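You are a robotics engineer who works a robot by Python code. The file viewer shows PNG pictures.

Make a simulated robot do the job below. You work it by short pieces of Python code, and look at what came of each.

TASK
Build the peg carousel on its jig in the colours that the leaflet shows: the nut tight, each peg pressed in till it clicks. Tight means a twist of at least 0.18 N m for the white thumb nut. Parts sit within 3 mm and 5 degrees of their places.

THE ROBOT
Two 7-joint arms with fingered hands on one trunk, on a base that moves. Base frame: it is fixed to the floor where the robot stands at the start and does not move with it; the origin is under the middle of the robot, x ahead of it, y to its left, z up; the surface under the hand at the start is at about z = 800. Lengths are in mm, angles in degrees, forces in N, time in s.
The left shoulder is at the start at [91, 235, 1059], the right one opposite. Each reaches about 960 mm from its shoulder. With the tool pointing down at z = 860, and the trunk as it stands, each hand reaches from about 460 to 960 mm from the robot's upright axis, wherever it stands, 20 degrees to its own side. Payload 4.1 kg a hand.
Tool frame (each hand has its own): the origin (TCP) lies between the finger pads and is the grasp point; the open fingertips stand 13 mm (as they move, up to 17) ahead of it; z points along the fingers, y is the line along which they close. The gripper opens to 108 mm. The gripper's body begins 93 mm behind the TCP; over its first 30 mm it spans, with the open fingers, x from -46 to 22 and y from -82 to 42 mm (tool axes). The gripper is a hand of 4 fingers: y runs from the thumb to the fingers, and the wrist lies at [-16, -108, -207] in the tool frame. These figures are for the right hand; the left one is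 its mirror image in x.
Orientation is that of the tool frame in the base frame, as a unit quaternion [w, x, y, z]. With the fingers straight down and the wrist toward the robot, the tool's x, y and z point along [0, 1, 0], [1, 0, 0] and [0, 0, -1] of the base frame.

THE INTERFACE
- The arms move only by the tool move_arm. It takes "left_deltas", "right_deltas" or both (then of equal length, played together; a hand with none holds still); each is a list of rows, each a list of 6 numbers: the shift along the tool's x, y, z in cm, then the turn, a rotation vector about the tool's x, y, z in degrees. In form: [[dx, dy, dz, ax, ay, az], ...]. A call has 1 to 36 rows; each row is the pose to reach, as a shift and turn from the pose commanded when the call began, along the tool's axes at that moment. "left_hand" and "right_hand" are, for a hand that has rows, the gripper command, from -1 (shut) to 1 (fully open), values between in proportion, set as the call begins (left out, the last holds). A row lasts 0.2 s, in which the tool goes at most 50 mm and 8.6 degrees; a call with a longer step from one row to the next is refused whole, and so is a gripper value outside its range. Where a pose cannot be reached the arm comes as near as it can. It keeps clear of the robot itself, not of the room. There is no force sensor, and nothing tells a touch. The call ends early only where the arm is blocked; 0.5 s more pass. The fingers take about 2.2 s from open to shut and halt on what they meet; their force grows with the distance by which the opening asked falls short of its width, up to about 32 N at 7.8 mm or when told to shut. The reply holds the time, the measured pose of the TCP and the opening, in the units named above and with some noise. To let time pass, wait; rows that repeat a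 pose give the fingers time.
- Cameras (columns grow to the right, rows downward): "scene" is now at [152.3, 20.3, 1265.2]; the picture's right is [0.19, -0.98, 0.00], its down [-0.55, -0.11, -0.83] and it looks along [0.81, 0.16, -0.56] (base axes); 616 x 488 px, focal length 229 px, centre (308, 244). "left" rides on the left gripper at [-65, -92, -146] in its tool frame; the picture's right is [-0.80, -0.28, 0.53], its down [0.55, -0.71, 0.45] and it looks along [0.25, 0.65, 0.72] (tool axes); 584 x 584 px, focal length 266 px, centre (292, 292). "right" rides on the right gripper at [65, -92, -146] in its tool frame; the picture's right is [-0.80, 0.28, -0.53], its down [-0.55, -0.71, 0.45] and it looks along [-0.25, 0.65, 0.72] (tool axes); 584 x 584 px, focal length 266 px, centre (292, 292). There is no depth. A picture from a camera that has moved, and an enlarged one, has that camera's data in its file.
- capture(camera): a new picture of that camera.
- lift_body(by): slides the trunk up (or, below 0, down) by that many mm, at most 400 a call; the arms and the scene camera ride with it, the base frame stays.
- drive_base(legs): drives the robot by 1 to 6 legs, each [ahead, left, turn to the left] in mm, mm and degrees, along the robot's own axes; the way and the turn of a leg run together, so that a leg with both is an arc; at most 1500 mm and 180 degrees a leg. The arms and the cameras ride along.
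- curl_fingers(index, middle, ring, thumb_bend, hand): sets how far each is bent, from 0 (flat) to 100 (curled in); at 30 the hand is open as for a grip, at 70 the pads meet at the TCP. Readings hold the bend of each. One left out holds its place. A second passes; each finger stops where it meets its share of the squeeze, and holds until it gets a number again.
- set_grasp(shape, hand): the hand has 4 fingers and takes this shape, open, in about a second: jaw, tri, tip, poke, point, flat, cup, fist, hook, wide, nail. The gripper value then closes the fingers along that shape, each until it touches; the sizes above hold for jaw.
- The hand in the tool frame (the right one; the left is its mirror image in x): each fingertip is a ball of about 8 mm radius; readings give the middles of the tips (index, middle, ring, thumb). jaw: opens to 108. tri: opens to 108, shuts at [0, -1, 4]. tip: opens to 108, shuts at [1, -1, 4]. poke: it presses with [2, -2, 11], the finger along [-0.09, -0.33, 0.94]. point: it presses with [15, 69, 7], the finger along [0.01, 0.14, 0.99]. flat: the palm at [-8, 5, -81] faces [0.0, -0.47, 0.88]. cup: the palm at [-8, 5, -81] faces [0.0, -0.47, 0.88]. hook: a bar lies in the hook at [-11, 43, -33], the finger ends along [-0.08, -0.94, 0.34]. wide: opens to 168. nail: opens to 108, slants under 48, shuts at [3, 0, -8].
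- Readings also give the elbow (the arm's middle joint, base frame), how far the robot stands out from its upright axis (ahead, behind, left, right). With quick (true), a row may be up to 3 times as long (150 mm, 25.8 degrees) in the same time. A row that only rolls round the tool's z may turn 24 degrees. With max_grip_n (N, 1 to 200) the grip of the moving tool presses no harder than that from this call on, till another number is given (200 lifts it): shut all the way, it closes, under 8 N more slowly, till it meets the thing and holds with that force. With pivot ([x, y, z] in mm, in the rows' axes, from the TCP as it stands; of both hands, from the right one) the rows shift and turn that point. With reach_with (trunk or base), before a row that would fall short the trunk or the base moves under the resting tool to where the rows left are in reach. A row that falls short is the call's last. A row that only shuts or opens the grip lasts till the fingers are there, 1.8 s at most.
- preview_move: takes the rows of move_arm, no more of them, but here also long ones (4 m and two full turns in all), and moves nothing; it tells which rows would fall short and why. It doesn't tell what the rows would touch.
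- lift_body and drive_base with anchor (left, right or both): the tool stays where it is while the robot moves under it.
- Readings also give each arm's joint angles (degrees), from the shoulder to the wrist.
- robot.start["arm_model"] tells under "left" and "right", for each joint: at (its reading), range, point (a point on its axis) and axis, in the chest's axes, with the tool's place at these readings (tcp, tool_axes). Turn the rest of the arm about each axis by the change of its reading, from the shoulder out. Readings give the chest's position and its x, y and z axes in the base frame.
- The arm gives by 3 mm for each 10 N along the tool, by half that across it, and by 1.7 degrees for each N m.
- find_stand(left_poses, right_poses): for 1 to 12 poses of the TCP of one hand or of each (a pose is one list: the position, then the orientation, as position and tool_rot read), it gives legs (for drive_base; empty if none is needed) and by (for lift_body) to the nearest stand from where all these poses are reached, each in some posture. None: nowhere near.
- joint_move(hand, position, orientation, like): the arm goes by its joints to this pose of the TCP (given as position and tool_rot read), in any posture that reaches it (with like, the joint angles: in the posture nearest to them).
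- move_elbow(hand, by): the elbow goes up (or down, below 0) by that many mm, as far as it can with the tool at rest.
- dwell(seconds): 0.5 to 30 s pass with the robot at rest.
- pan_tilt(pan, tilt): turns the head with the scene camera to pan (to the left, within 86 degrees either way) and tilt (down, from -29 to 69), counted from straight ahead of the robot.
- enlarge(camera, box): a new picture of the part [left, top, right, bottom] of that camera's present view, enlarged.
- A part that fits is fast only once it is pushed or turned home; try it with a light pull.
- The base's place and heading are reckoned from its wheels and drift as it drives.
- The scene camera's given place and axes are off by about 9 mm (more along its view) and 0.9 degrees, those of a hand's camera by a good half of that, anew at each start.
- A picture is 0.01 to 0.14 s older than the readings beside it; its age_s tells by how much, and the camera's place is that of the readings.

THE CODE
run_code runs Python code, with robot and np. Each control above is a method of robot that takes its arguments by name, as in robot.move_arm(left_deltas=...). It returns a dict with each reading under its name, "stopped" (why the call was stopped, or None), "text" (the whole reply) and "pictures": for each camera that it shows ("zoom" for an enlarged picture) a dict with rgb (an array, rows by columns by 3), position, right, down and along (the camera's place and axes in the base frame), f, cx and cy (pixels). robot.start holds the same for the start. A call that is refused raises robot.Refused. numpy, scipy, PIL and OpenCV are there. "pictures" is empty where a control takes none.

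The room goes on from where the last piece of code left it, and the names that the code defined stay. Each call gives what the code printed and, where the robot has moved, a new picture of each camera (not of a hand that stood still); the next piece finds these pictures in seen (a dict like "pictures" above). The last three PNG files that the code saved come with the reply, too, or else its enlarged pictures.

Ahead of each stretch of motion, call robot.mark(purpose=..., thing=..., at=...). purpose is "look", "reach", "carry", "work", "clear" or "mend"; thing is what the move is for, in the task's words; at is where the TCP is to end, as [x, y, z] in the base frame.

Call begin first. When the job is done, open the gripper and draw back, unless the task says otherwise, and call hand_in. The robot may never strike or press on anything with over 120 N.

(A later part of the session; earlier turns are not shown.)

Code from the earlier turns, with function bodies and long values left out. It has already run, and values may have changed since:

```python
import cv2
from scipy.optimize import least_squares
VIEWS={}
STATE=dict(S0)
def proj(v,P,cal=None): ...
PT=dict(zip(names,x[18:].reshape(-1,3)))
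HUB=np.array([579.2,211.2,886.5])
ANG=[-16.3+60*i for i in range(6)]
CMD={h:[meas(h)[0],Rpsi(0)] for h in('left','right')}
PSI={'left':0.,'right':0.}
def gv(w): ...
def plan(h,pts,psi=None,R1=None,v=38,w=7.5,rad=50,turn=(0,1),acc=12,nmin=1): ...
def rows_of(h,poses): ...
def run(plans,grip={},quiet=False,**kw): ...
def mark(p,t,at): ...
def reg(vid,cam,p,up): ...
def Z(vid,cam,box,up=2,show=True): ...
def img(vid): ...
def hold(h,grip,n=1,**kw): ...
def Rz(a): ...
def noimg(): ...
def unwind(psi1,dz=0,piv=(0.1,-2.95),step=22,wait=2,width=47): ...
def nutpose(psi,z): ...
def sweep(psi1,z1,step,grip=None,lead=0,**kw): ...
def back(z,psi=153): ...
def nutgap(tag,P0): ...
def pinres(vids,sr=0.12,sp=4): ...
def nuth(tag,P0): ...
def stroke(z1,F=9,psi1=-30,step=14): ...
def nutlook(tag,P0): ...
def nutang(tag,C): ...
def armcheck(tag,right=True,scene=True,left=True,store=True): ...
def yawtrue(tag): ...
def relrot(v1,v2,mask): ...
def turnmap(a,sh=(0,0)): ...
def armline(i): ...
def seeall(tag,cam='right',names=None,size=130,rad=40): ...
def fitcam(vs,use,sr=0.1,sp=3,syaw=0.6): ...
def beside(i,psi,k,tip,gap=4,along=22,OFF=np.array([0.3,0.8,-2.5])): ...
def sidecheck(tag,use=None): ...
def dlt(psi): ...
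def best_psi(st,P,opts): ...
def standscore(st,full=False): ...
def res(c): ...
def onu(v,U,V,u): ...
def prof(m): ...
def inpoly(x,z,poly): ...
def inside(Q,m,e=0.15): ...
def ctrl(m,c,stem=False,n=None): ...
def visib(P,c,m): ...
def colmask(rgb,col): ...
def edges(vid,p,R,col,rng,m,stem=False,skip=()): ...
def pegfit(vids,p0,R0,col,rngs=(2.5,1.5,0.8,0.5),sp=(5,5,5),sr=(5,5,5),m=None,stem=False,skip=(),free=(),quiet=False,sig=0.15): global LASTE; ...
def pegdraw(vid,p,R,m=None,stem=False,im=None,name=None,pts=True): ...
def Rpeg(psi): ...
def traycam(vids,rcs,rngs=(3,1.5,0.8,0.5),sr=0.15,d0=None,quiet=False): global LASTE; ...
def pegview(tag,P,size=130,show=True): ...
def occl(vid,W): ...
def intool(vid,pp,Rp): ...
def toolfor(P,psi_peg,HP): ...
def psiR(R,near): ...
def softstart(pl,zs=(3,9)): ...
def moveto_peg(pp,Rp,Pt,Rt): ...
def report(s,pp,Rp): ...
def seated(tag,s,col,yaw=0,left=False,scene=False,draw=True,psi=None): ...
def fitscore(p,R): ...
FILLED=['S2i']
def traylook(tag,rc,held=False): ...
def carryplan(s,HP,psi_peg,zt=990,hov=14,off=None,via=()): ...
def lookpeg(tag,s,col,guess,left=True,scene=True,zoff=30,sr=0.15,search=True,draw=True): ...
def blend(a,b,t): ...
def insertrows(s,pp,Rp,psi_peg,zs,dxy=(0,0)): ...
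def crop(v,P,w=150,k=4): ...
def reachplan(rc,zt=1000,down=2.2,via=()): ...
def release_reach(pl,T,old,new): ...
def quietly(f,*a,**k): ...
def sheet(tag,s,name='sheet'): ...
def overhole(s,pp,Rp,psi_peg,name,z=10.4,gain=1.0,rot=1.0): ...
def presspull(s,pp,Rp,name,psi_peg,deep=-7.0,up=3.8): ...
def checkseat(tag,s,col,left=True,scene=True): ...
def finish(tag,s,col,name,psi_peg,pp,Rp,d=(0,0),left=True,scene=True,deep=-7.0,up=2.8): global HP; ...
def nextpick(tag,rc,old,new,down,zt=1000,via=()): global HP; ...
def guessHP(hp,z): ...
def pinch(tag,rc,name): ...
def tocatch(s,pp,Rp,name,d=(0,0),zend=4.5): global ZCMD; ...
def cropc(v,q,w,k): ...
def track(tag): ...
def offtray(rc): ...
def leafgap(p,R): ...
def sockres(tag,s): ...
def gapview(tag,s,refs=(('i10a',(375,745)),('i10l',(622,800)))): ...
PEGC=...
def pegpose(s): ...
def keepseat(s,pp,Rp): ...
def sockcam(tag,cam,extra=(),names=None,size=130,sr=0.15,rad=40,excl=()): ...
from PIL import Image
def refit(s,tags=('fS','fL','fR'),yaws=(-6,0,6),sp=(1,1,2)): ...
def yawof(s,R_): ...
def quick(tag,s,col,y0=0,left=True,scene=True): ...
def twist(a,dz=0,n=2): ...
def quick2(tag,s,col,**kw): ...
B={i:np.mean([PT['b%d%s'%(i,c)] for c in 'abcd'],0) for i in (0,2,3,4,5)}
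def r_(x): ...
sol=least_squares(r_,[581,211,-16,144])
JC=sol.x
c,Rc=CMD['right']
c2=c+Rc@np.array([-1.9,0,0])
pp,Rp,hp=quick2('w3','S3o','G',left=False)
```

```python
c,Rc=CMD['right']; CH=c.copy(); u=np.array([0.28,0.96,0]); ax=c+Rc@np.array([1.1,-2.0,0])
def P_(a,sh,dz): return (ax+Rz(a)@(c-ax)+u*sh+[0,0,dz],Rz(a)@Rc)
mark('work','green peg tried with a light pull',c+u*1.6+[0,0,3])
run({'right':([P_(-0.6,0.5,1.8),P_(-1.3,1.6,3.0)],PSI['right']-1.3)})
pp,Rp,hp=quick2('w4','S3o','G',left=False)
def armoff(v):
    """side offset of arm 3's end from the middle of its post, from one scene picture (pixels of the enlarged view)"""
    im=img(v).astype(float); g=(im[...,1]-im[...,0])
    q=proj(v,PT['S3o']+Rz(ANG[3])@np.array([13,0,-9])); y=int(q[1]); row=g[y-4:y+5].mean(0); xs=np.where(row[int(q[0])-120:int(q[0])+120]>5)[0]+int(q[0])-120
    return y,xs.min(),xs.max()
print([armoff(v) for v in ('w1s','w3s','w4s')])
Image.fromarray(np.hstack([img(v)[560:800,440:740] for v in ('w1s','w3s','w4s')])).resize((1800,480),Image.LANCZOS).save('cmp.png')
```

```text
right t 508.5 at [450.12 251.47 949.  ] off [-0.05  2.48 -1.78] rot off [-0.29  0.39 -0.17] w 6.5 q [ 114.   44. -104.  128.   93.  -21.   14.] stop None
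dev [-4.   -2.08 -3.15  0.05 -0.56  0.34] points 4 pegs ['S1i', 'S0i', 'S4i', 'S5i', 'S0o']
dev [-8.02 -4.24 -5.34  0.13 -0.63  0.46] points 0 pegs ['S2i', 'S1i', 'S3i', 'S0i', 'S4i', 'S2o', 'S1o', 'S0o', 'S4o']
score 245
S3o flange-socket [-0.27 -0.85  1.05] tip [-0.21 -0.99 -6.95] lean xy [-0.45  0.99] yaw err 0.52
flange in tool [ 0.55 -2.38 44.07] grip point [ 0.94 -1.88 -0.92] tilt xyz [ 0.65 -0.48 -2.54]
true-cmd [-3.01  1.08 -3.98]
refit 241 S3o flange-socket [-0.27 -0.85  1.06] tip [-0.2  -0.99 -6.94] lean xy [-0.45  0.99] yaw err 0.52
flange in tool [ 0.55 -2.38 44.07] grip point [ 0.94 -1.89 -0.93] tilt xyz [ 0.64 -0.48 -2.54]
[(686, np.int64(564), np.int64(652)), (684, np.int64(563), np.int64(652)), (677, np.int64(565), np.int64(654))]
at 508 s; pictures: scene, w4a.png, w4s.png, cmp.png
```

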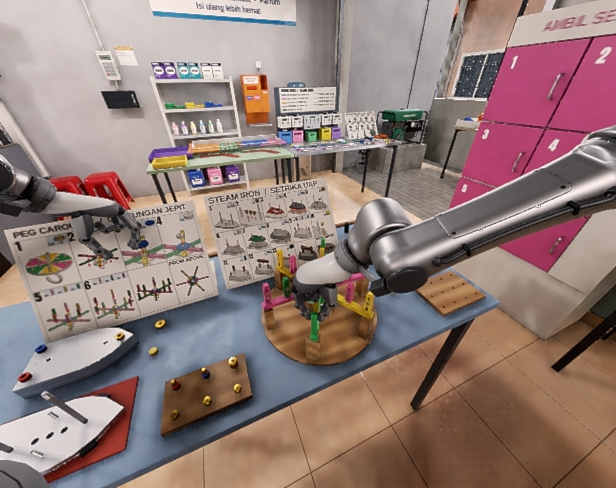

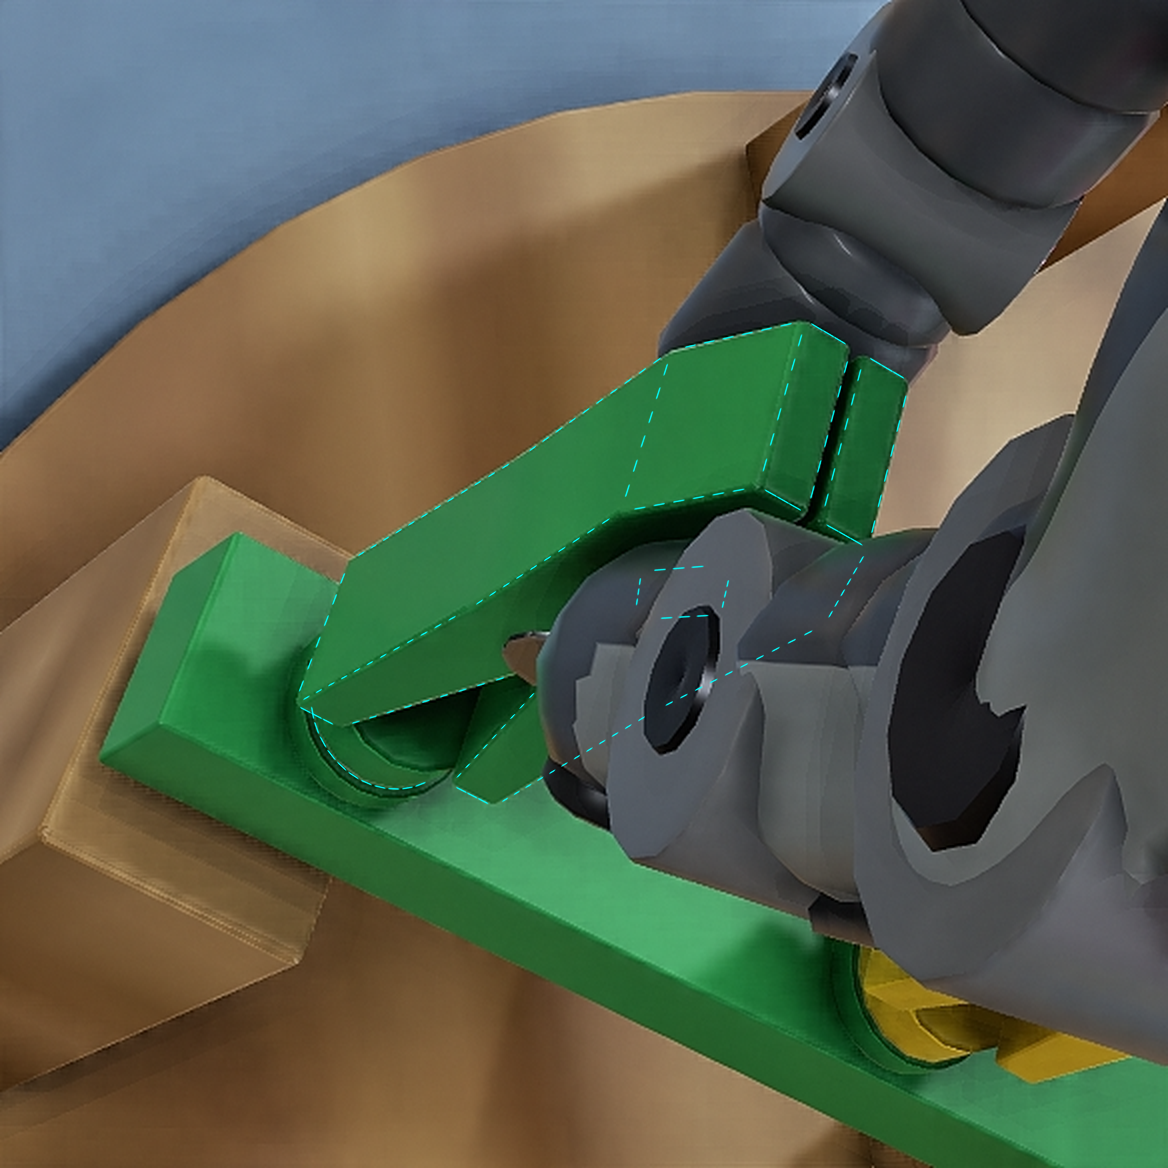

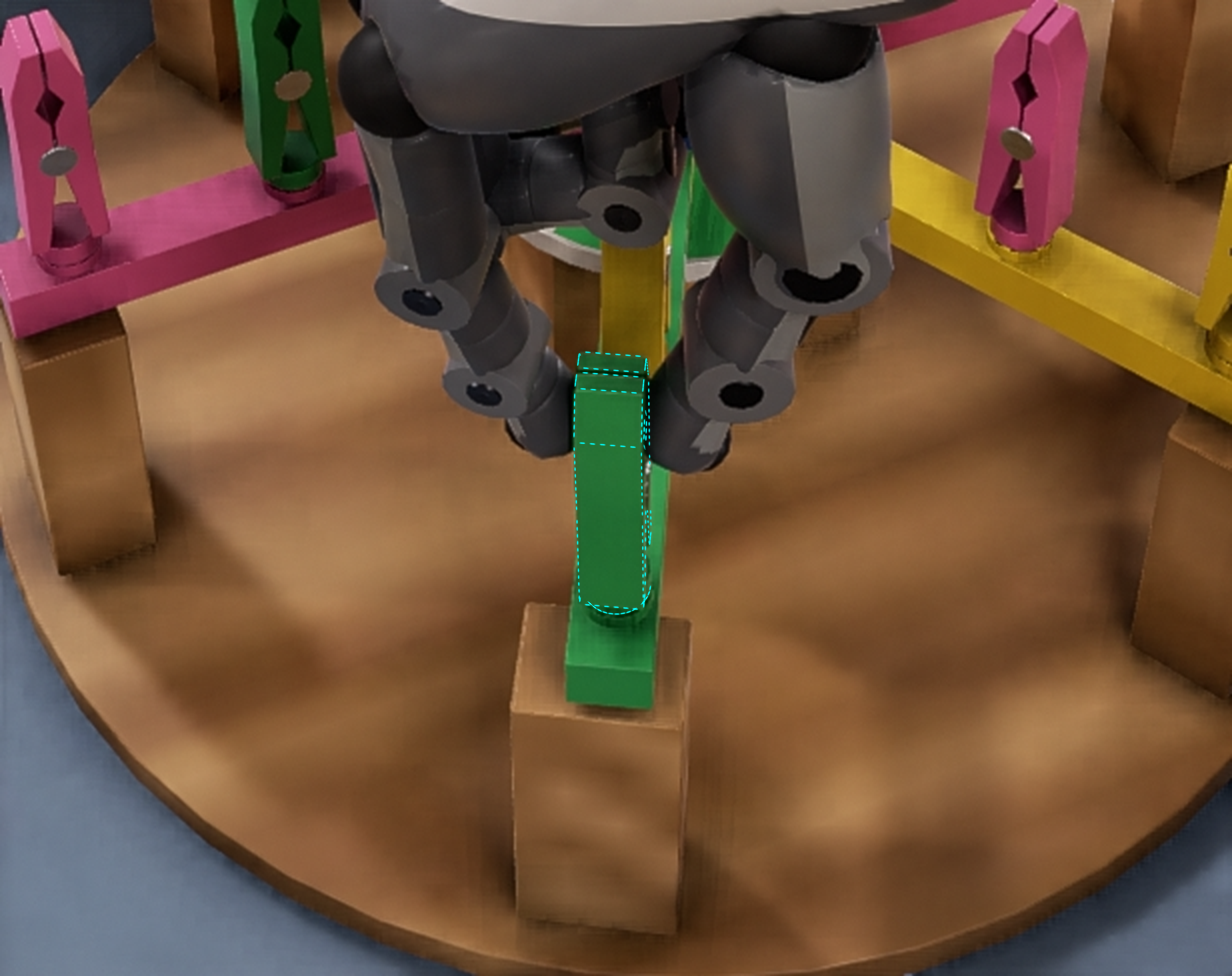

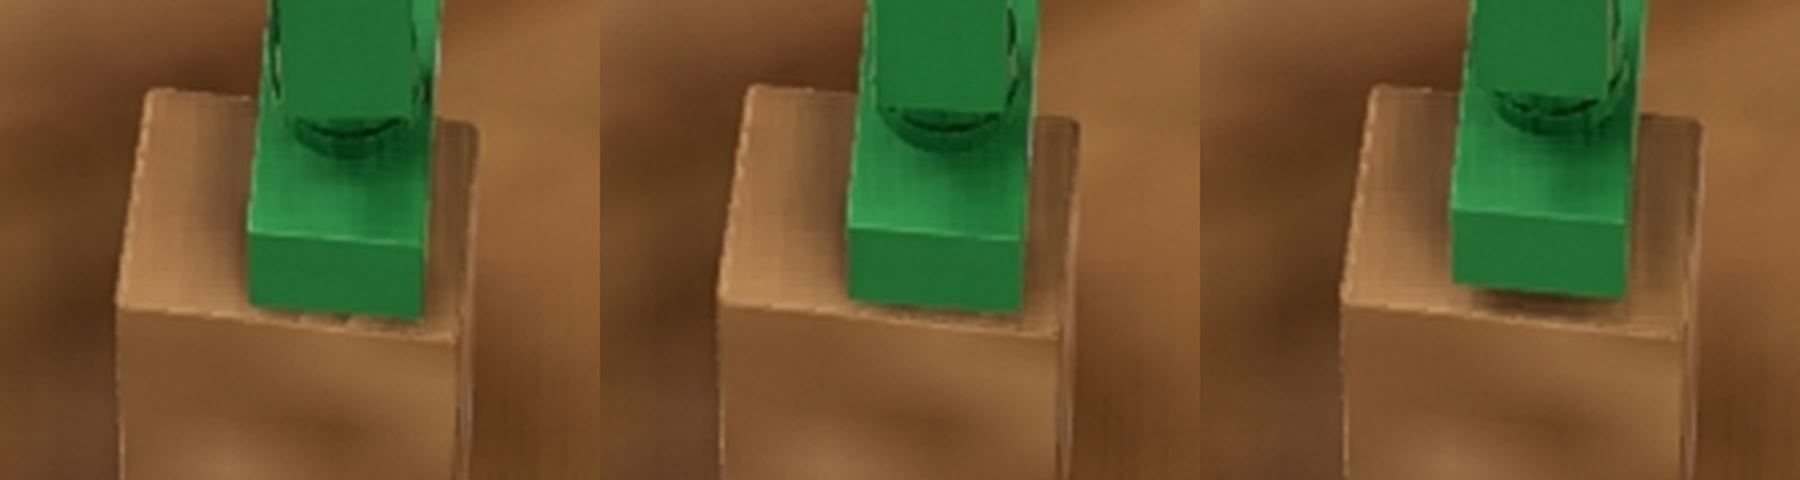

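```python
Image.fromarray(np.hstack([img(v)[660:840,270:480] for v in ('w1a','w3a','w4a','r6a')])).resize((4*480,411),Image.LANCZOS).save('cmp.png')
noimg() if False else None
```

```text
at 508 s; pictures: cmp.png
```

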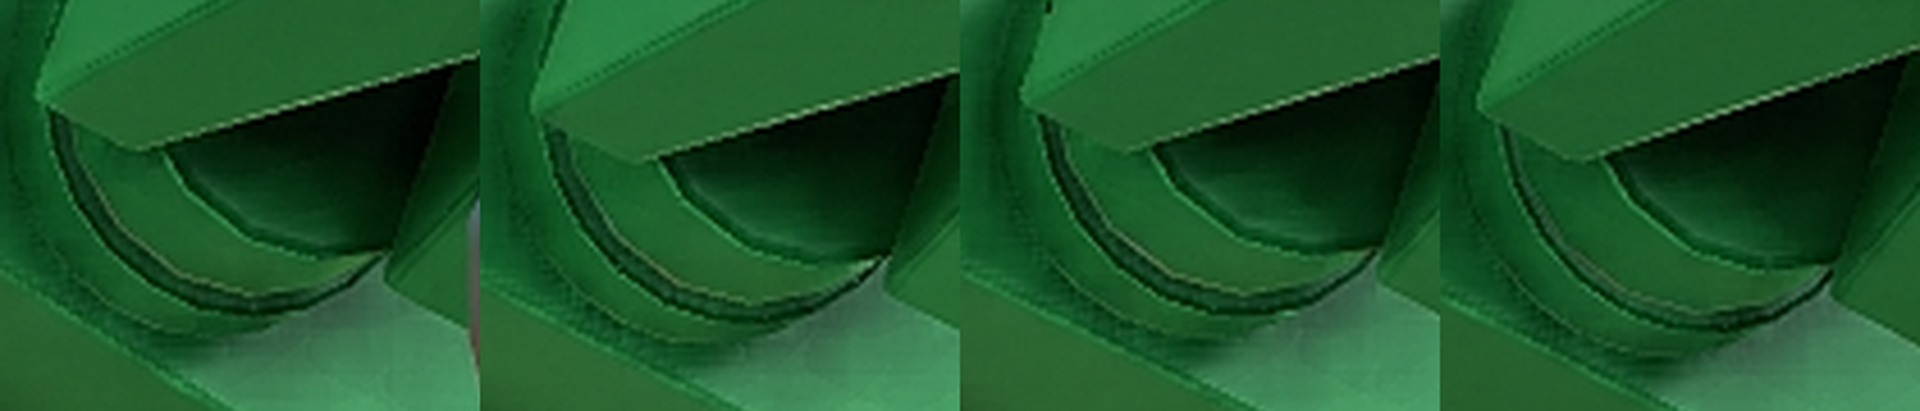

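```python
c,Rc=CMD['right']
mark('clear','green peg',c-[0,0,3.4])
run({'right':([(c-[0,0,2.0],Rc),(c-[0,0,3.4],Rc)],PSI['right'])})
hold('right',gv(22),1)
pp,Rp,hp=quick2('w5','S3o','G',left=False)
print([armoff(v) for v in ('w1s','w4s','w5s')])
Image.fromarray(np.hstack([img(v)[560:800,440:740] for v in ('w1s','w4s','w5s')])).resize((1800,480),Image.LANCZOS).save('cmp.png')
```

```text
right t 510.1 at [450.82 251.47 945.6 ] off [ 0.65  2.48 -1.78] rot off [-0.29  0.39 -0.17] w 7.5 q [ 114.   44. -105.  128.   92.  -21.   15.] stop None
right t 511.6 at [450.02 250.47 943.9 ] off [-0.15  1.48 -3.48] rot off [-0.29  0.39 -0.17] w 21.6 q [ 114.   44. -105.  128.   92.  -21.   15.] stop None
[[-0.4, 19.0, 6.0], [-8.7, -5.3, -53.0], [-26.7, -7.8, -60.4], [-1.2, -19.7, 3.2]] [60.0, 94.0, 96.0, 62.0]
dev [-1.94 -1.46 -0.16  0.   -0.08  0.24] points 3 pegs ['S0i', 'S4i', 'S5i', 'S0o']
dev [-4.14 -3.44 -1.07  0.13 -0.16  0.37] points 0 pegs ['S2i', 'S1i', 'S3i', 'S0i', 'S4i', 'S2o', 'S1o', 'S0o', 'S4o']
score 258
S3o flange-socket [-0.33 -0.99  0.62] tip [-0.49 -1.02 -7.38] lean xy [1.15 0.19] yaw err -0.30
flange in tool [ 1.25 -2.02 41.6 ] grip point [ 0.6  -1.89 -3.4 ] tilt xyz [ 0.15  0.83 -1.84]
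true-cmd [-2.16  0.41 -3.5 ]
refit 259 S3o flange-socket [-0.32 -0.99  0.61] tip [-0.48 -1.02 -7.39] lean xy [1.14 0.2 ] yaw err -0.31
flange in tool [ 1.24 -2.02 41.61] grip point [ 0.59 -1.88 -3.38] tilt xyz [ 0.16  0.82 -1.83]
[(686, np.int64(564), np.int64(652)), (677, np.int64(565), np.int64(654)), (684, np.int64(568), np.int64(656))]
at 512 s; pictures: scene, right, w5a.png, w5s.png, cmp.png
```

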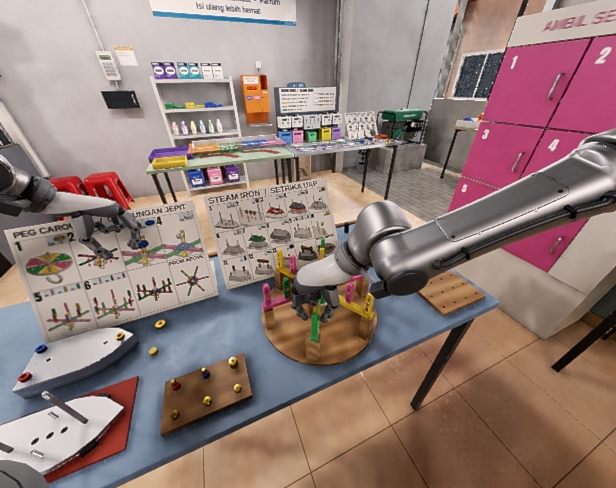

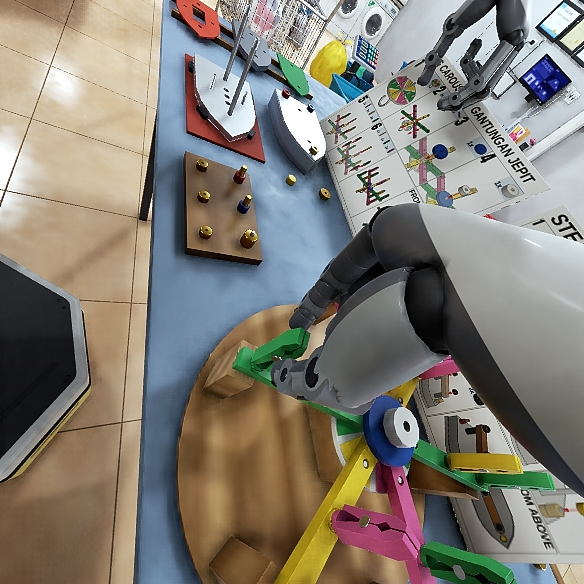

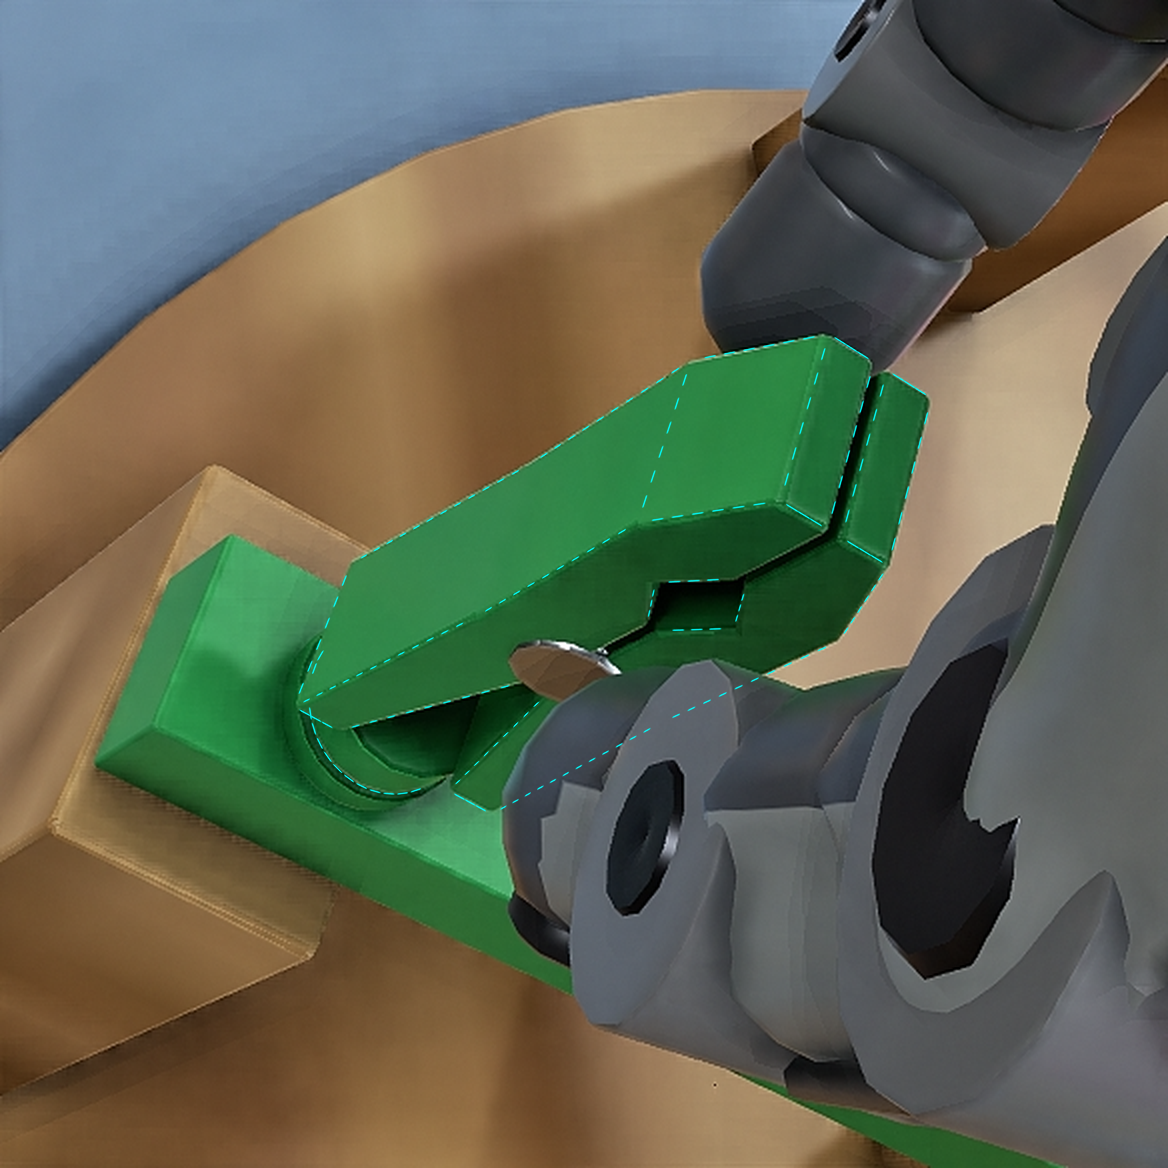

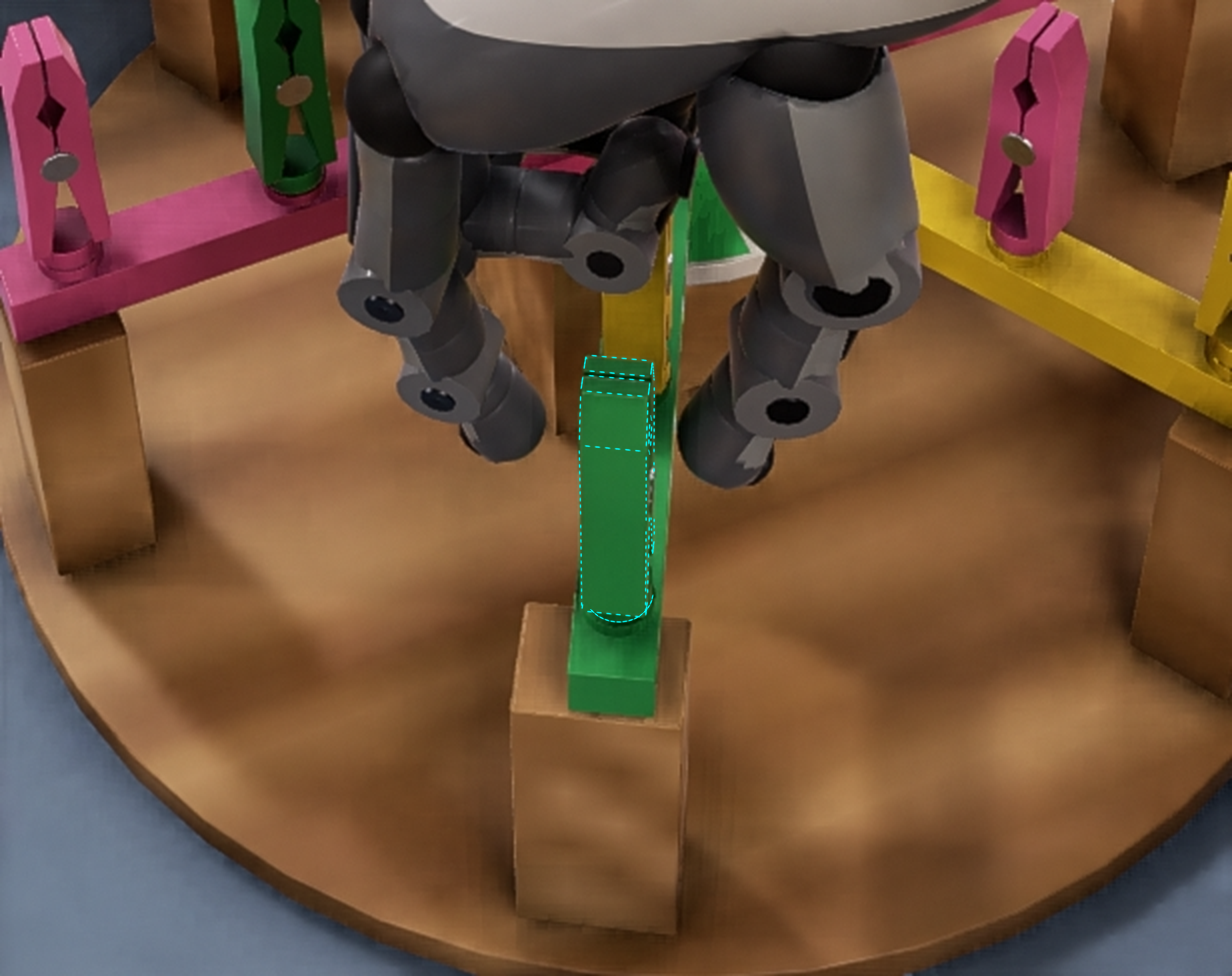

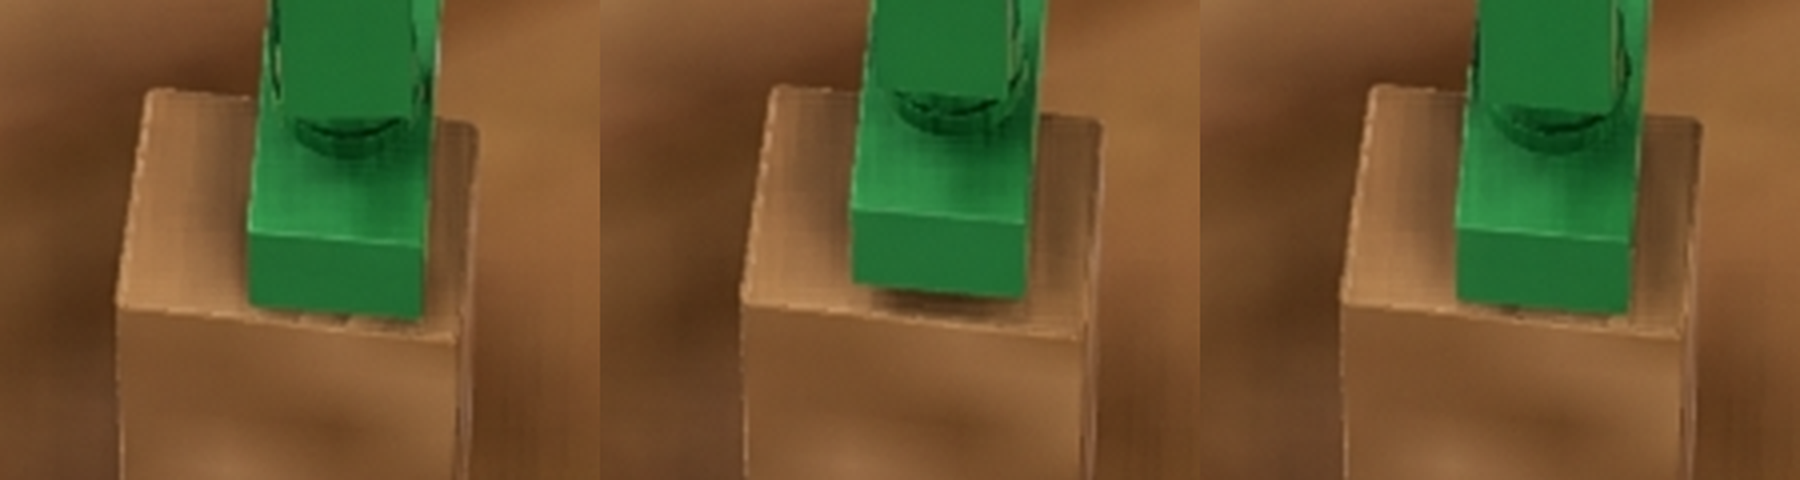

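```python
keepseat('S3o',pp,Rp)
c,Rc=CMD['right']; keep=CMD['right']; END=[500,40,1045]
CMD['right']=[c+[0,0,22],Rc]
a=plan('right',[[c[0],c[1],1030],END],PSI['right'],v=40,acc=14,rad=40)
CMD['right']=keep
mid=[q for q in a[0] if q[0][2]>c[2]+30]
pl=([(c+[0,0,z],Rc) for z in (3,10,22)]+mid,a[1])
for q in pl[0]: print(np.round(q[0],1))
t=robot.preview_move(right_deltas=rows_of('right',pl[0]))['text']; print(t.split('\n')[0])
if 'every row' in t:
    mark('clear','green peg',END)
    run({'right':pl},{'right':1.0})
```

```text
[450.2 249.  950.4]
[450.2 249.  957.4]
[450.2 249.  969.4]
[450.2 248.8 994.2]
[ 452.8  237.8 1022.2]
[ 461.   203.7 1033.3]
[ 469.7  167.2 1035.9]
[ 478.4  130.6 1038.5]
[ 487.1   94.1 1041.1]
[ 494.3   64.1 1043.3]
[ 498.6   46.  1044.6]
[ 500.   40. 1045.]
every row is in reach
right t 514.5 at [ 500.64   39.95 1042.2 ] off [ 0.64 -0.05 -2.8 ] rot off [-0.1   0.13 -0.41] w 104.2 q [103.  65. -83. 109. 131. -55. -35.] stop None
at 514 s; pictures: scene, right
```

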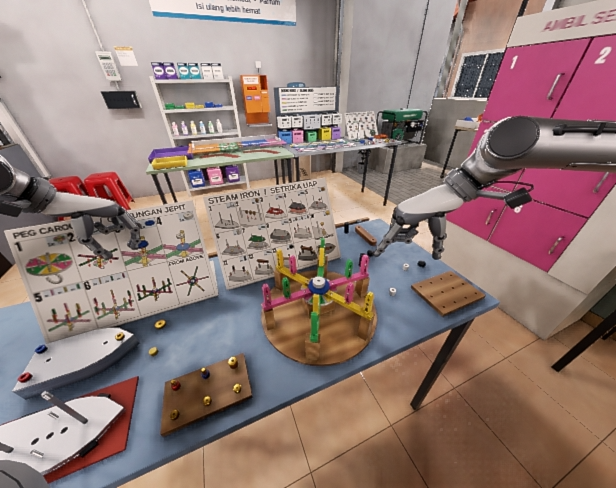

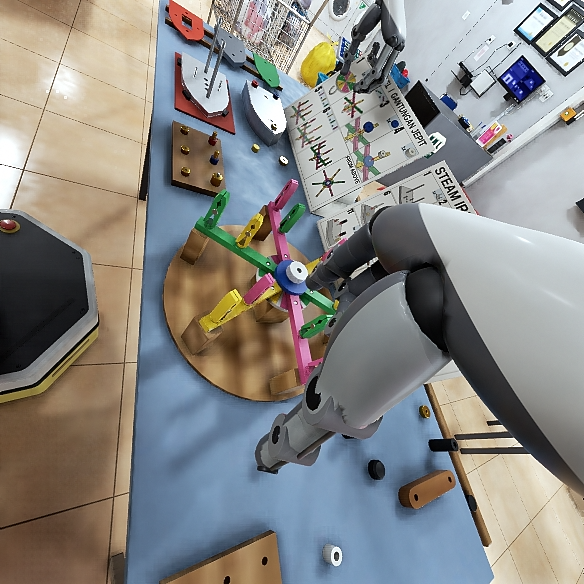

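```python
turnmap(-0.28,(0.15,0.4))
for tag,cam,kw in (('zS','scene',dict(size=103)),('zL','left',dict(size=110,rad=60)),('zR','right',{})):
    try: sockcam(tag,cam,excl=FILLED,sr=0.5,**kw)
    except Exception as e: print(tag,'fail',repr(e))
FIN={}
for s in sorted(FILLED):
    vs=[t+'~'+s for t in ('zS','zL','zR') if t+'~'+s in VIEWS]; P,R=pegpose(s); best=None
    for y in (-5,-2.5,0,2.5,5):
        p_,R_=pegfit(vs,P,Rz(y)@R,PEGC[s],rngs=(1.2,0.8,0.5,0.4),sp=(0.6,0.6,0.6),sr=(2,2,8),quiet=True); sc=fitscore(p_,R_)
        if best is None or sc>best[0]: best=(sc,p_,R_,[len(e['i']) for e in LASTE])
    sc,p_,R_,n=best; FIN[s]=(p_,R_); i=int(s[1]); r=90 if s[2]=='i' else 140; u=np.array([np.cos(np.radians(JC[2]+60*i)),np.sin(np.radians(JC[2]+60*i))]); e=p_[:2]-JC[:2]-r*u
    print(s,PEGC[s],n,sc,'in socket',(p_-PT[s]).round(1),'lean %.1f'%np.degrees(np.arccos(R_[2,2])),'yaw %.1f'%yawof(s,R_),'| vs jig: radial %.1f side %.1f'%(e@u,e@[-u[1],u[0]]))
z1=robot.enlarge(camera='scene',box=[250,230,390,370])['pictures']['zoom']['rgb']
z2=robot.enlarge(camera='right',box=[150,160,400,410])['pictures']['zoom']['rgb']
z3=robot.enlarge(camera='right',box=[285,100,385,215])['pictures']['zoom']['rgb']
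for k,z in enumerate((z1,z2,z3)): Image.fromarray(z).resize((z.shape[1]*2,z.shape[0]*2),Image.LANCZOS).save('fin%d.png'%k)
```

```text
dev [-2.73 -1.41  0.1   0.12 -0.1   0.06] points 2 pegs ['S2i', 'S1i', 'S3i', 'S0i', 'S4i', 'S5i', 'S2o', 'S1o', 'S3o', 'S0o', 'S4o', 'S5o']
dev [-1.27 -0.43 -0.35 -0.04 -0.13  0.01] points 4 pegs ['S2i', 'S1i', 'S5i', 'S2o', 'S1o', 'S0o']
dev [-3.69  0.58 -0.9  -0.01 -0.09  0.04] points 5 pegs ['S2i', 'S1i', 'S3i', 'S4i', 'S5i', 'S2o', 'S3o', 'S4o', 'S5o']
S0i Y [97, 106, 30] 218 in socket [-0.1 -0.2  0.4] lean 0.2 yaw -0.3 | vs jig: radial 0.2 side 0.1
S0o G [75, 140] 180 in socket [-0.1 -0.3  0.4] lean 1.7 yaw -0.6 | vs jig: radial 0.3 side -0.1
S1i P [162, 142, 44] 331 in socket [-0.3  0.3  0.4] lean 0.5 yaw 0.6 | vs jig: radial 0.3 side -0.2
S1o Y [151, 158] 284 in socket [0.4 0.  0.7] lean 0.6 yaw -2.5 | vs jig: radial 0.3 side -0.3
S2i G [150, 92, 171] 382 in socket [0.1 0.1 0.4] lean 1.1 yaw 1.5 | vs jig: radial 0.2 side 0.4
S2o P [168, 129, 165] 427 in socket [-0.1 -0.   0.5] lean 0.1 yaw -0.7 | vs jig: radial 0.3 side 1.2
S3i Y [96, 174] 244 in socket [ 0.2 -0.9  0.3] lean 0.3 yaw -2.1 | vs jig: radial -0.4 side 1.2
S3o G [131, 170] 280 in socket [-0.  -1.1  0.6] lean 0.9 yaw 0.1 | vs jig: radial -0.3 side 2.6
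S4i P [143, 164] 272 in socket [-0.1 -0.1  0.1] lean 0.2 yaw -0.9 | vs jig: radial -0.5 side 0.6
S4o Y [162, 161] 290 in socket [-0.2 -0.1  0.4] lean 0.7 yaw -1.0 | vs jig: radial -0.4 side 0.8
S5i G [158, 64, 147] 343 in socket [-0.2 -0.2  0.3] lean 0.4 yaw -0.3 | vs jig: radial 0.5 side -0.3
S5o P [137, 45] 171 in socket [-0.1  0.   0.5] lean 0.3 yaw 2.0 | vs jig: radial 0.3 side -1.3
at 514 s; pictures: fin0.png, fin1.png, fin2.png
```

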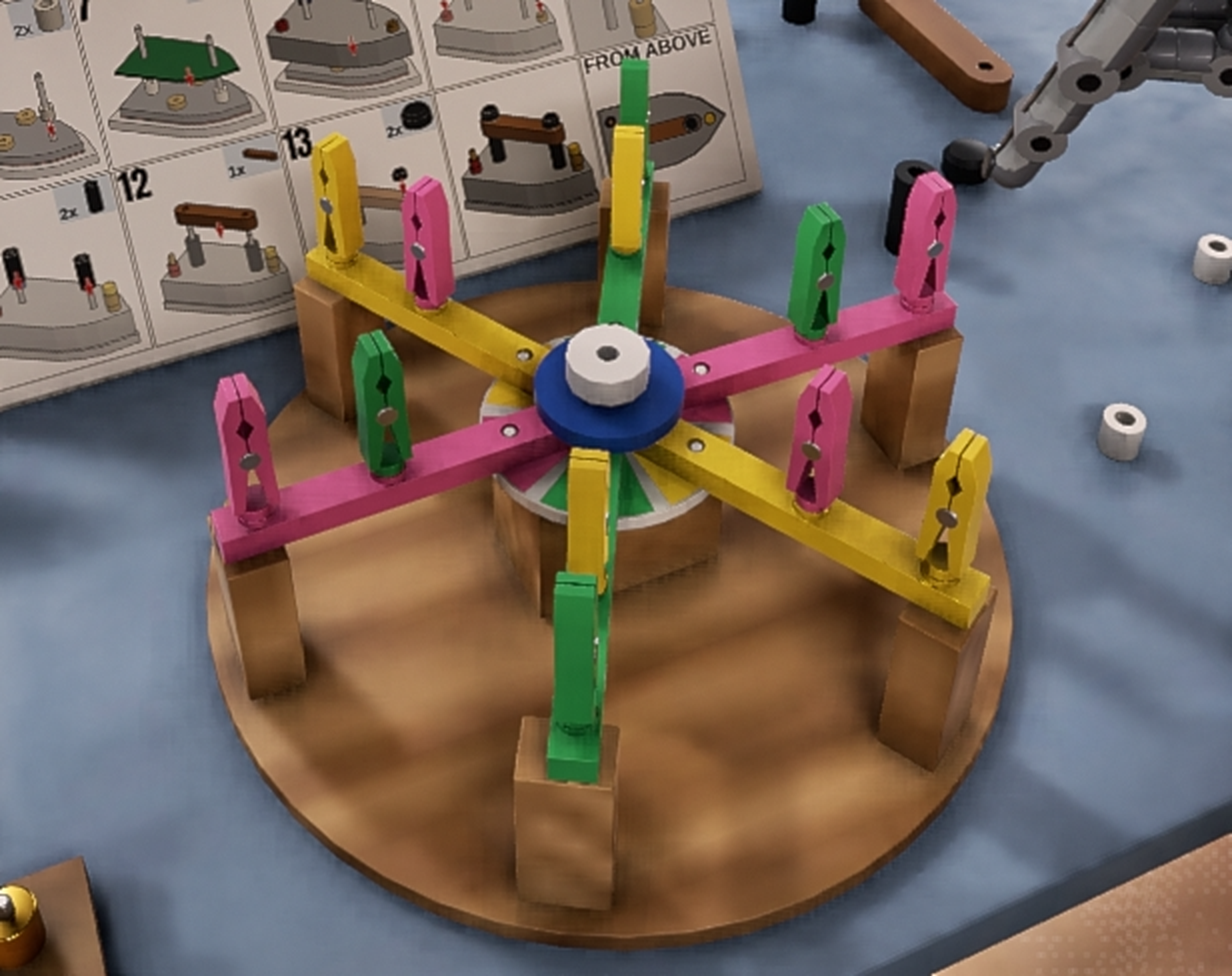

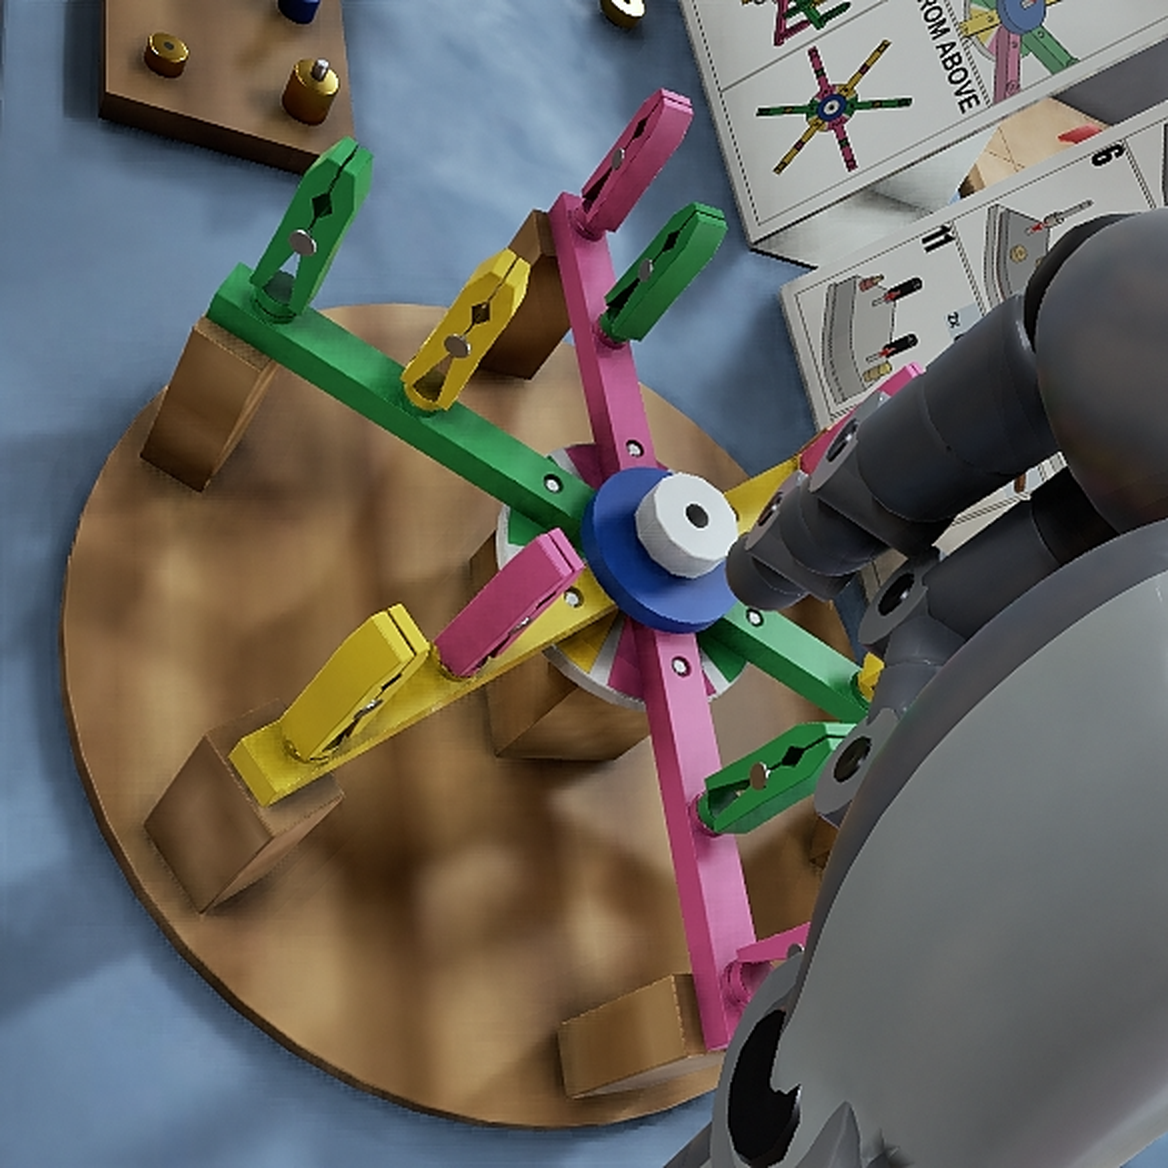

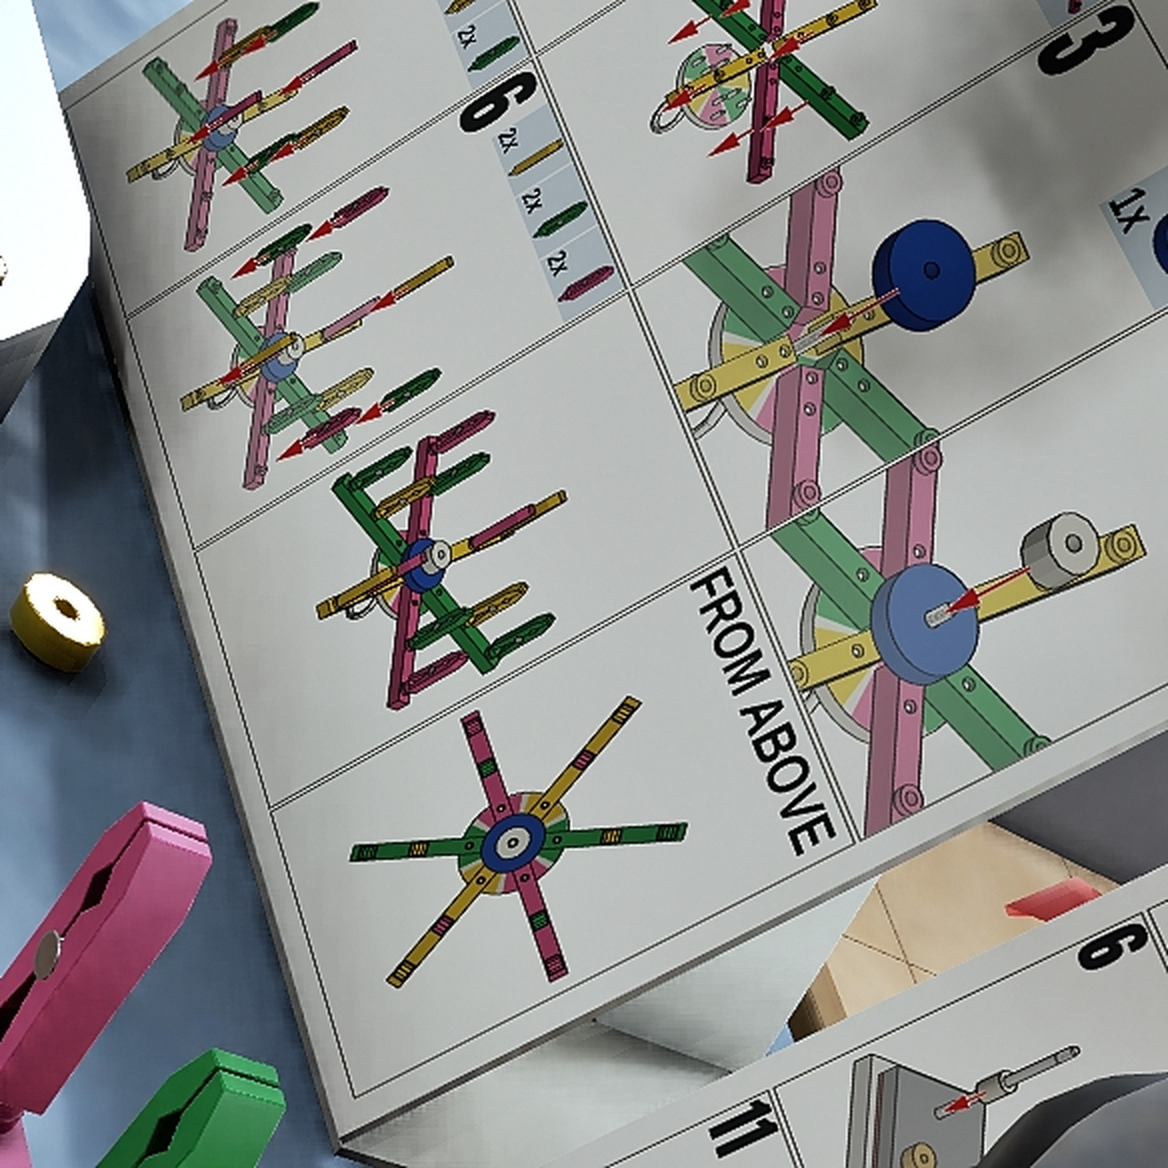

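```python
cands=[k for k in VIEWS if VIEWS[k]['cam']=='scene' and k[0] in 'gh' and k[1].isdigit() and VIEWS[k]['f']>900]
top=np.r_[HUB[:2],920.]
def inpic(v):
    q=proj(v,top); H,W=VIEWS[v]['rgb'].shape[:2]; return 120<q[0]<W-120 and 120<q[1]<H-120
cands=[(k,round(VIEWS[k]['st']['clock'])) for k in cands if inpic(k)]
print(cands[:40])
q=proj('zS',top); Z('zn','scene',[q[0]-51,q[1]-41,q[0]+52,q[1]+41],show=False)
def cr(v):
    q=proj(v,top); s=VIEWS[v]['f']/VIEWS['zn']['f']; r=110*s
    return np.array(Image.fromarray(img(v)).crop((int(q[0]-r),int(q[1]-r),int(q[0]+r),int(q[1]+r))).resize((480,480),Image.LANCZOS))
late=[k for k,t in cands if t>330]
Image.fromarray(np.hstack([cr(v) for v in late[:3]+['zn']])).save('cmp.png'); print(late[:3])
p=robot.capture(camera='scene')['pictures']['scene']; reg('zall','scene',p,2); im=img('zall')
for n in ['gold','hd1','hd2','k1','k2','w1','w2','trfl','trnl','trnr']:
    q=proj('zall',PT[n]); cv2.circle(im,(int(q[0]),int(q[1])),3,(255,0,0),-1)
Image.fromarray(im).save('zall.png')
print(STATE.get('left_opening'),STATE.get('right_opening'),[k for k in STATE if 'open' in k or 'width' in k],[STATE[k] for k in STATE if 'open' in k or 'width' in k])
```

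```text
[('h1S_2', 314), ('h2S_2', 316), ('h3S_2', 317), ('h9S_2', 326)]
[]
None None ['left_gripper_width', 'right_gripper_width'] [33.1, 104.2]
at 514 s; pictures: cmp.png, zall.png
```

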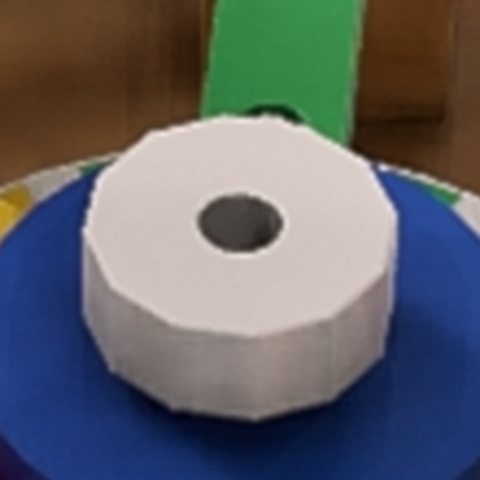

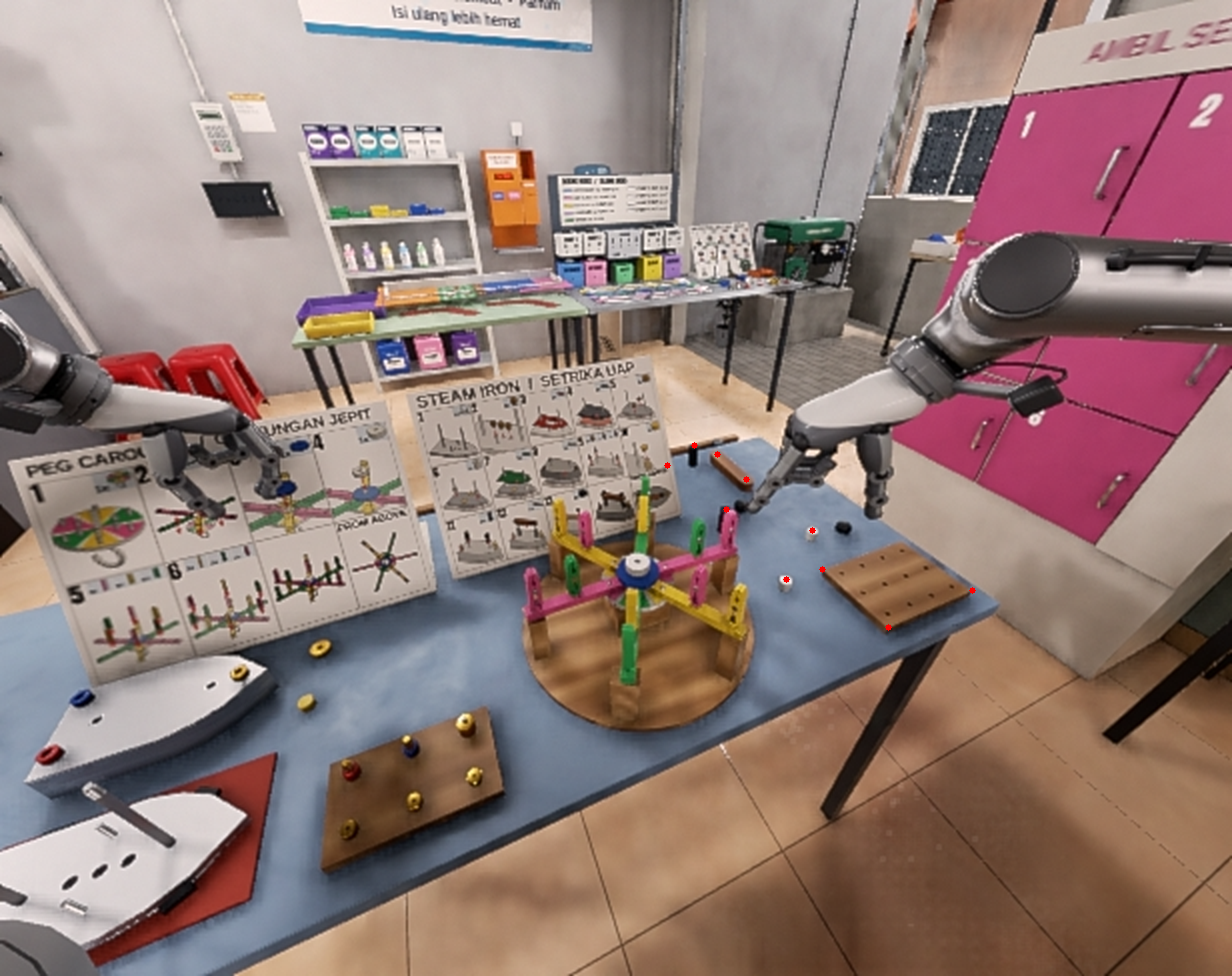

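```python
Image.fromarray(np.hstack([cr(v) for v in ['h1S_2','h9S_2','zn']])).save('cmp.png')
```

```text
at 514 s; pictures: cmp.png
```

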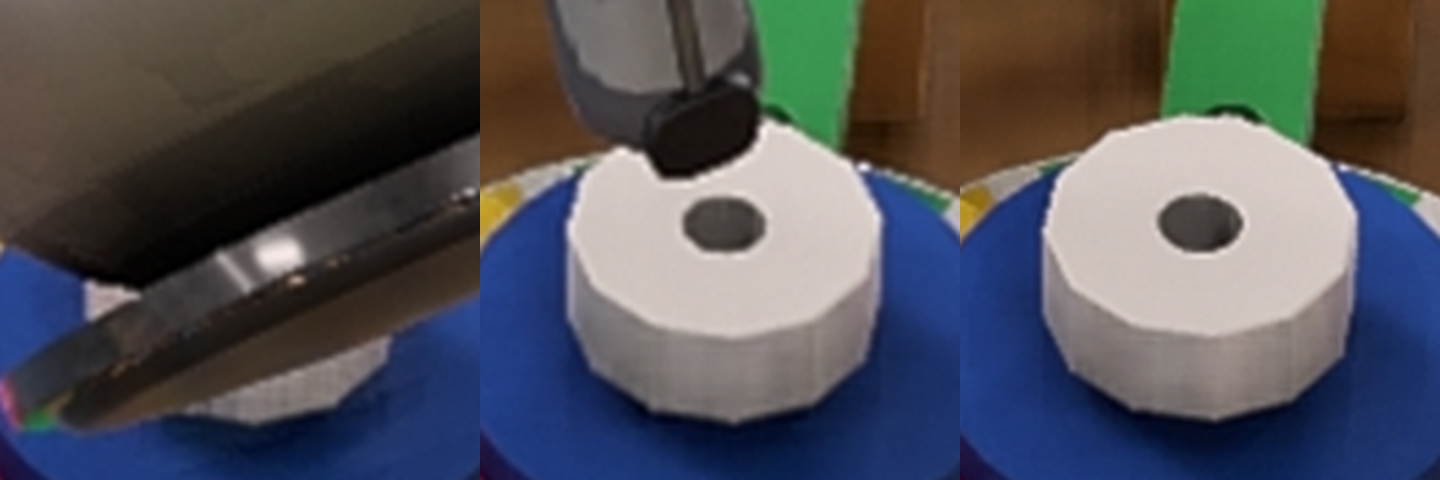

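Request:
hand_in()

```text
Handed in.
```

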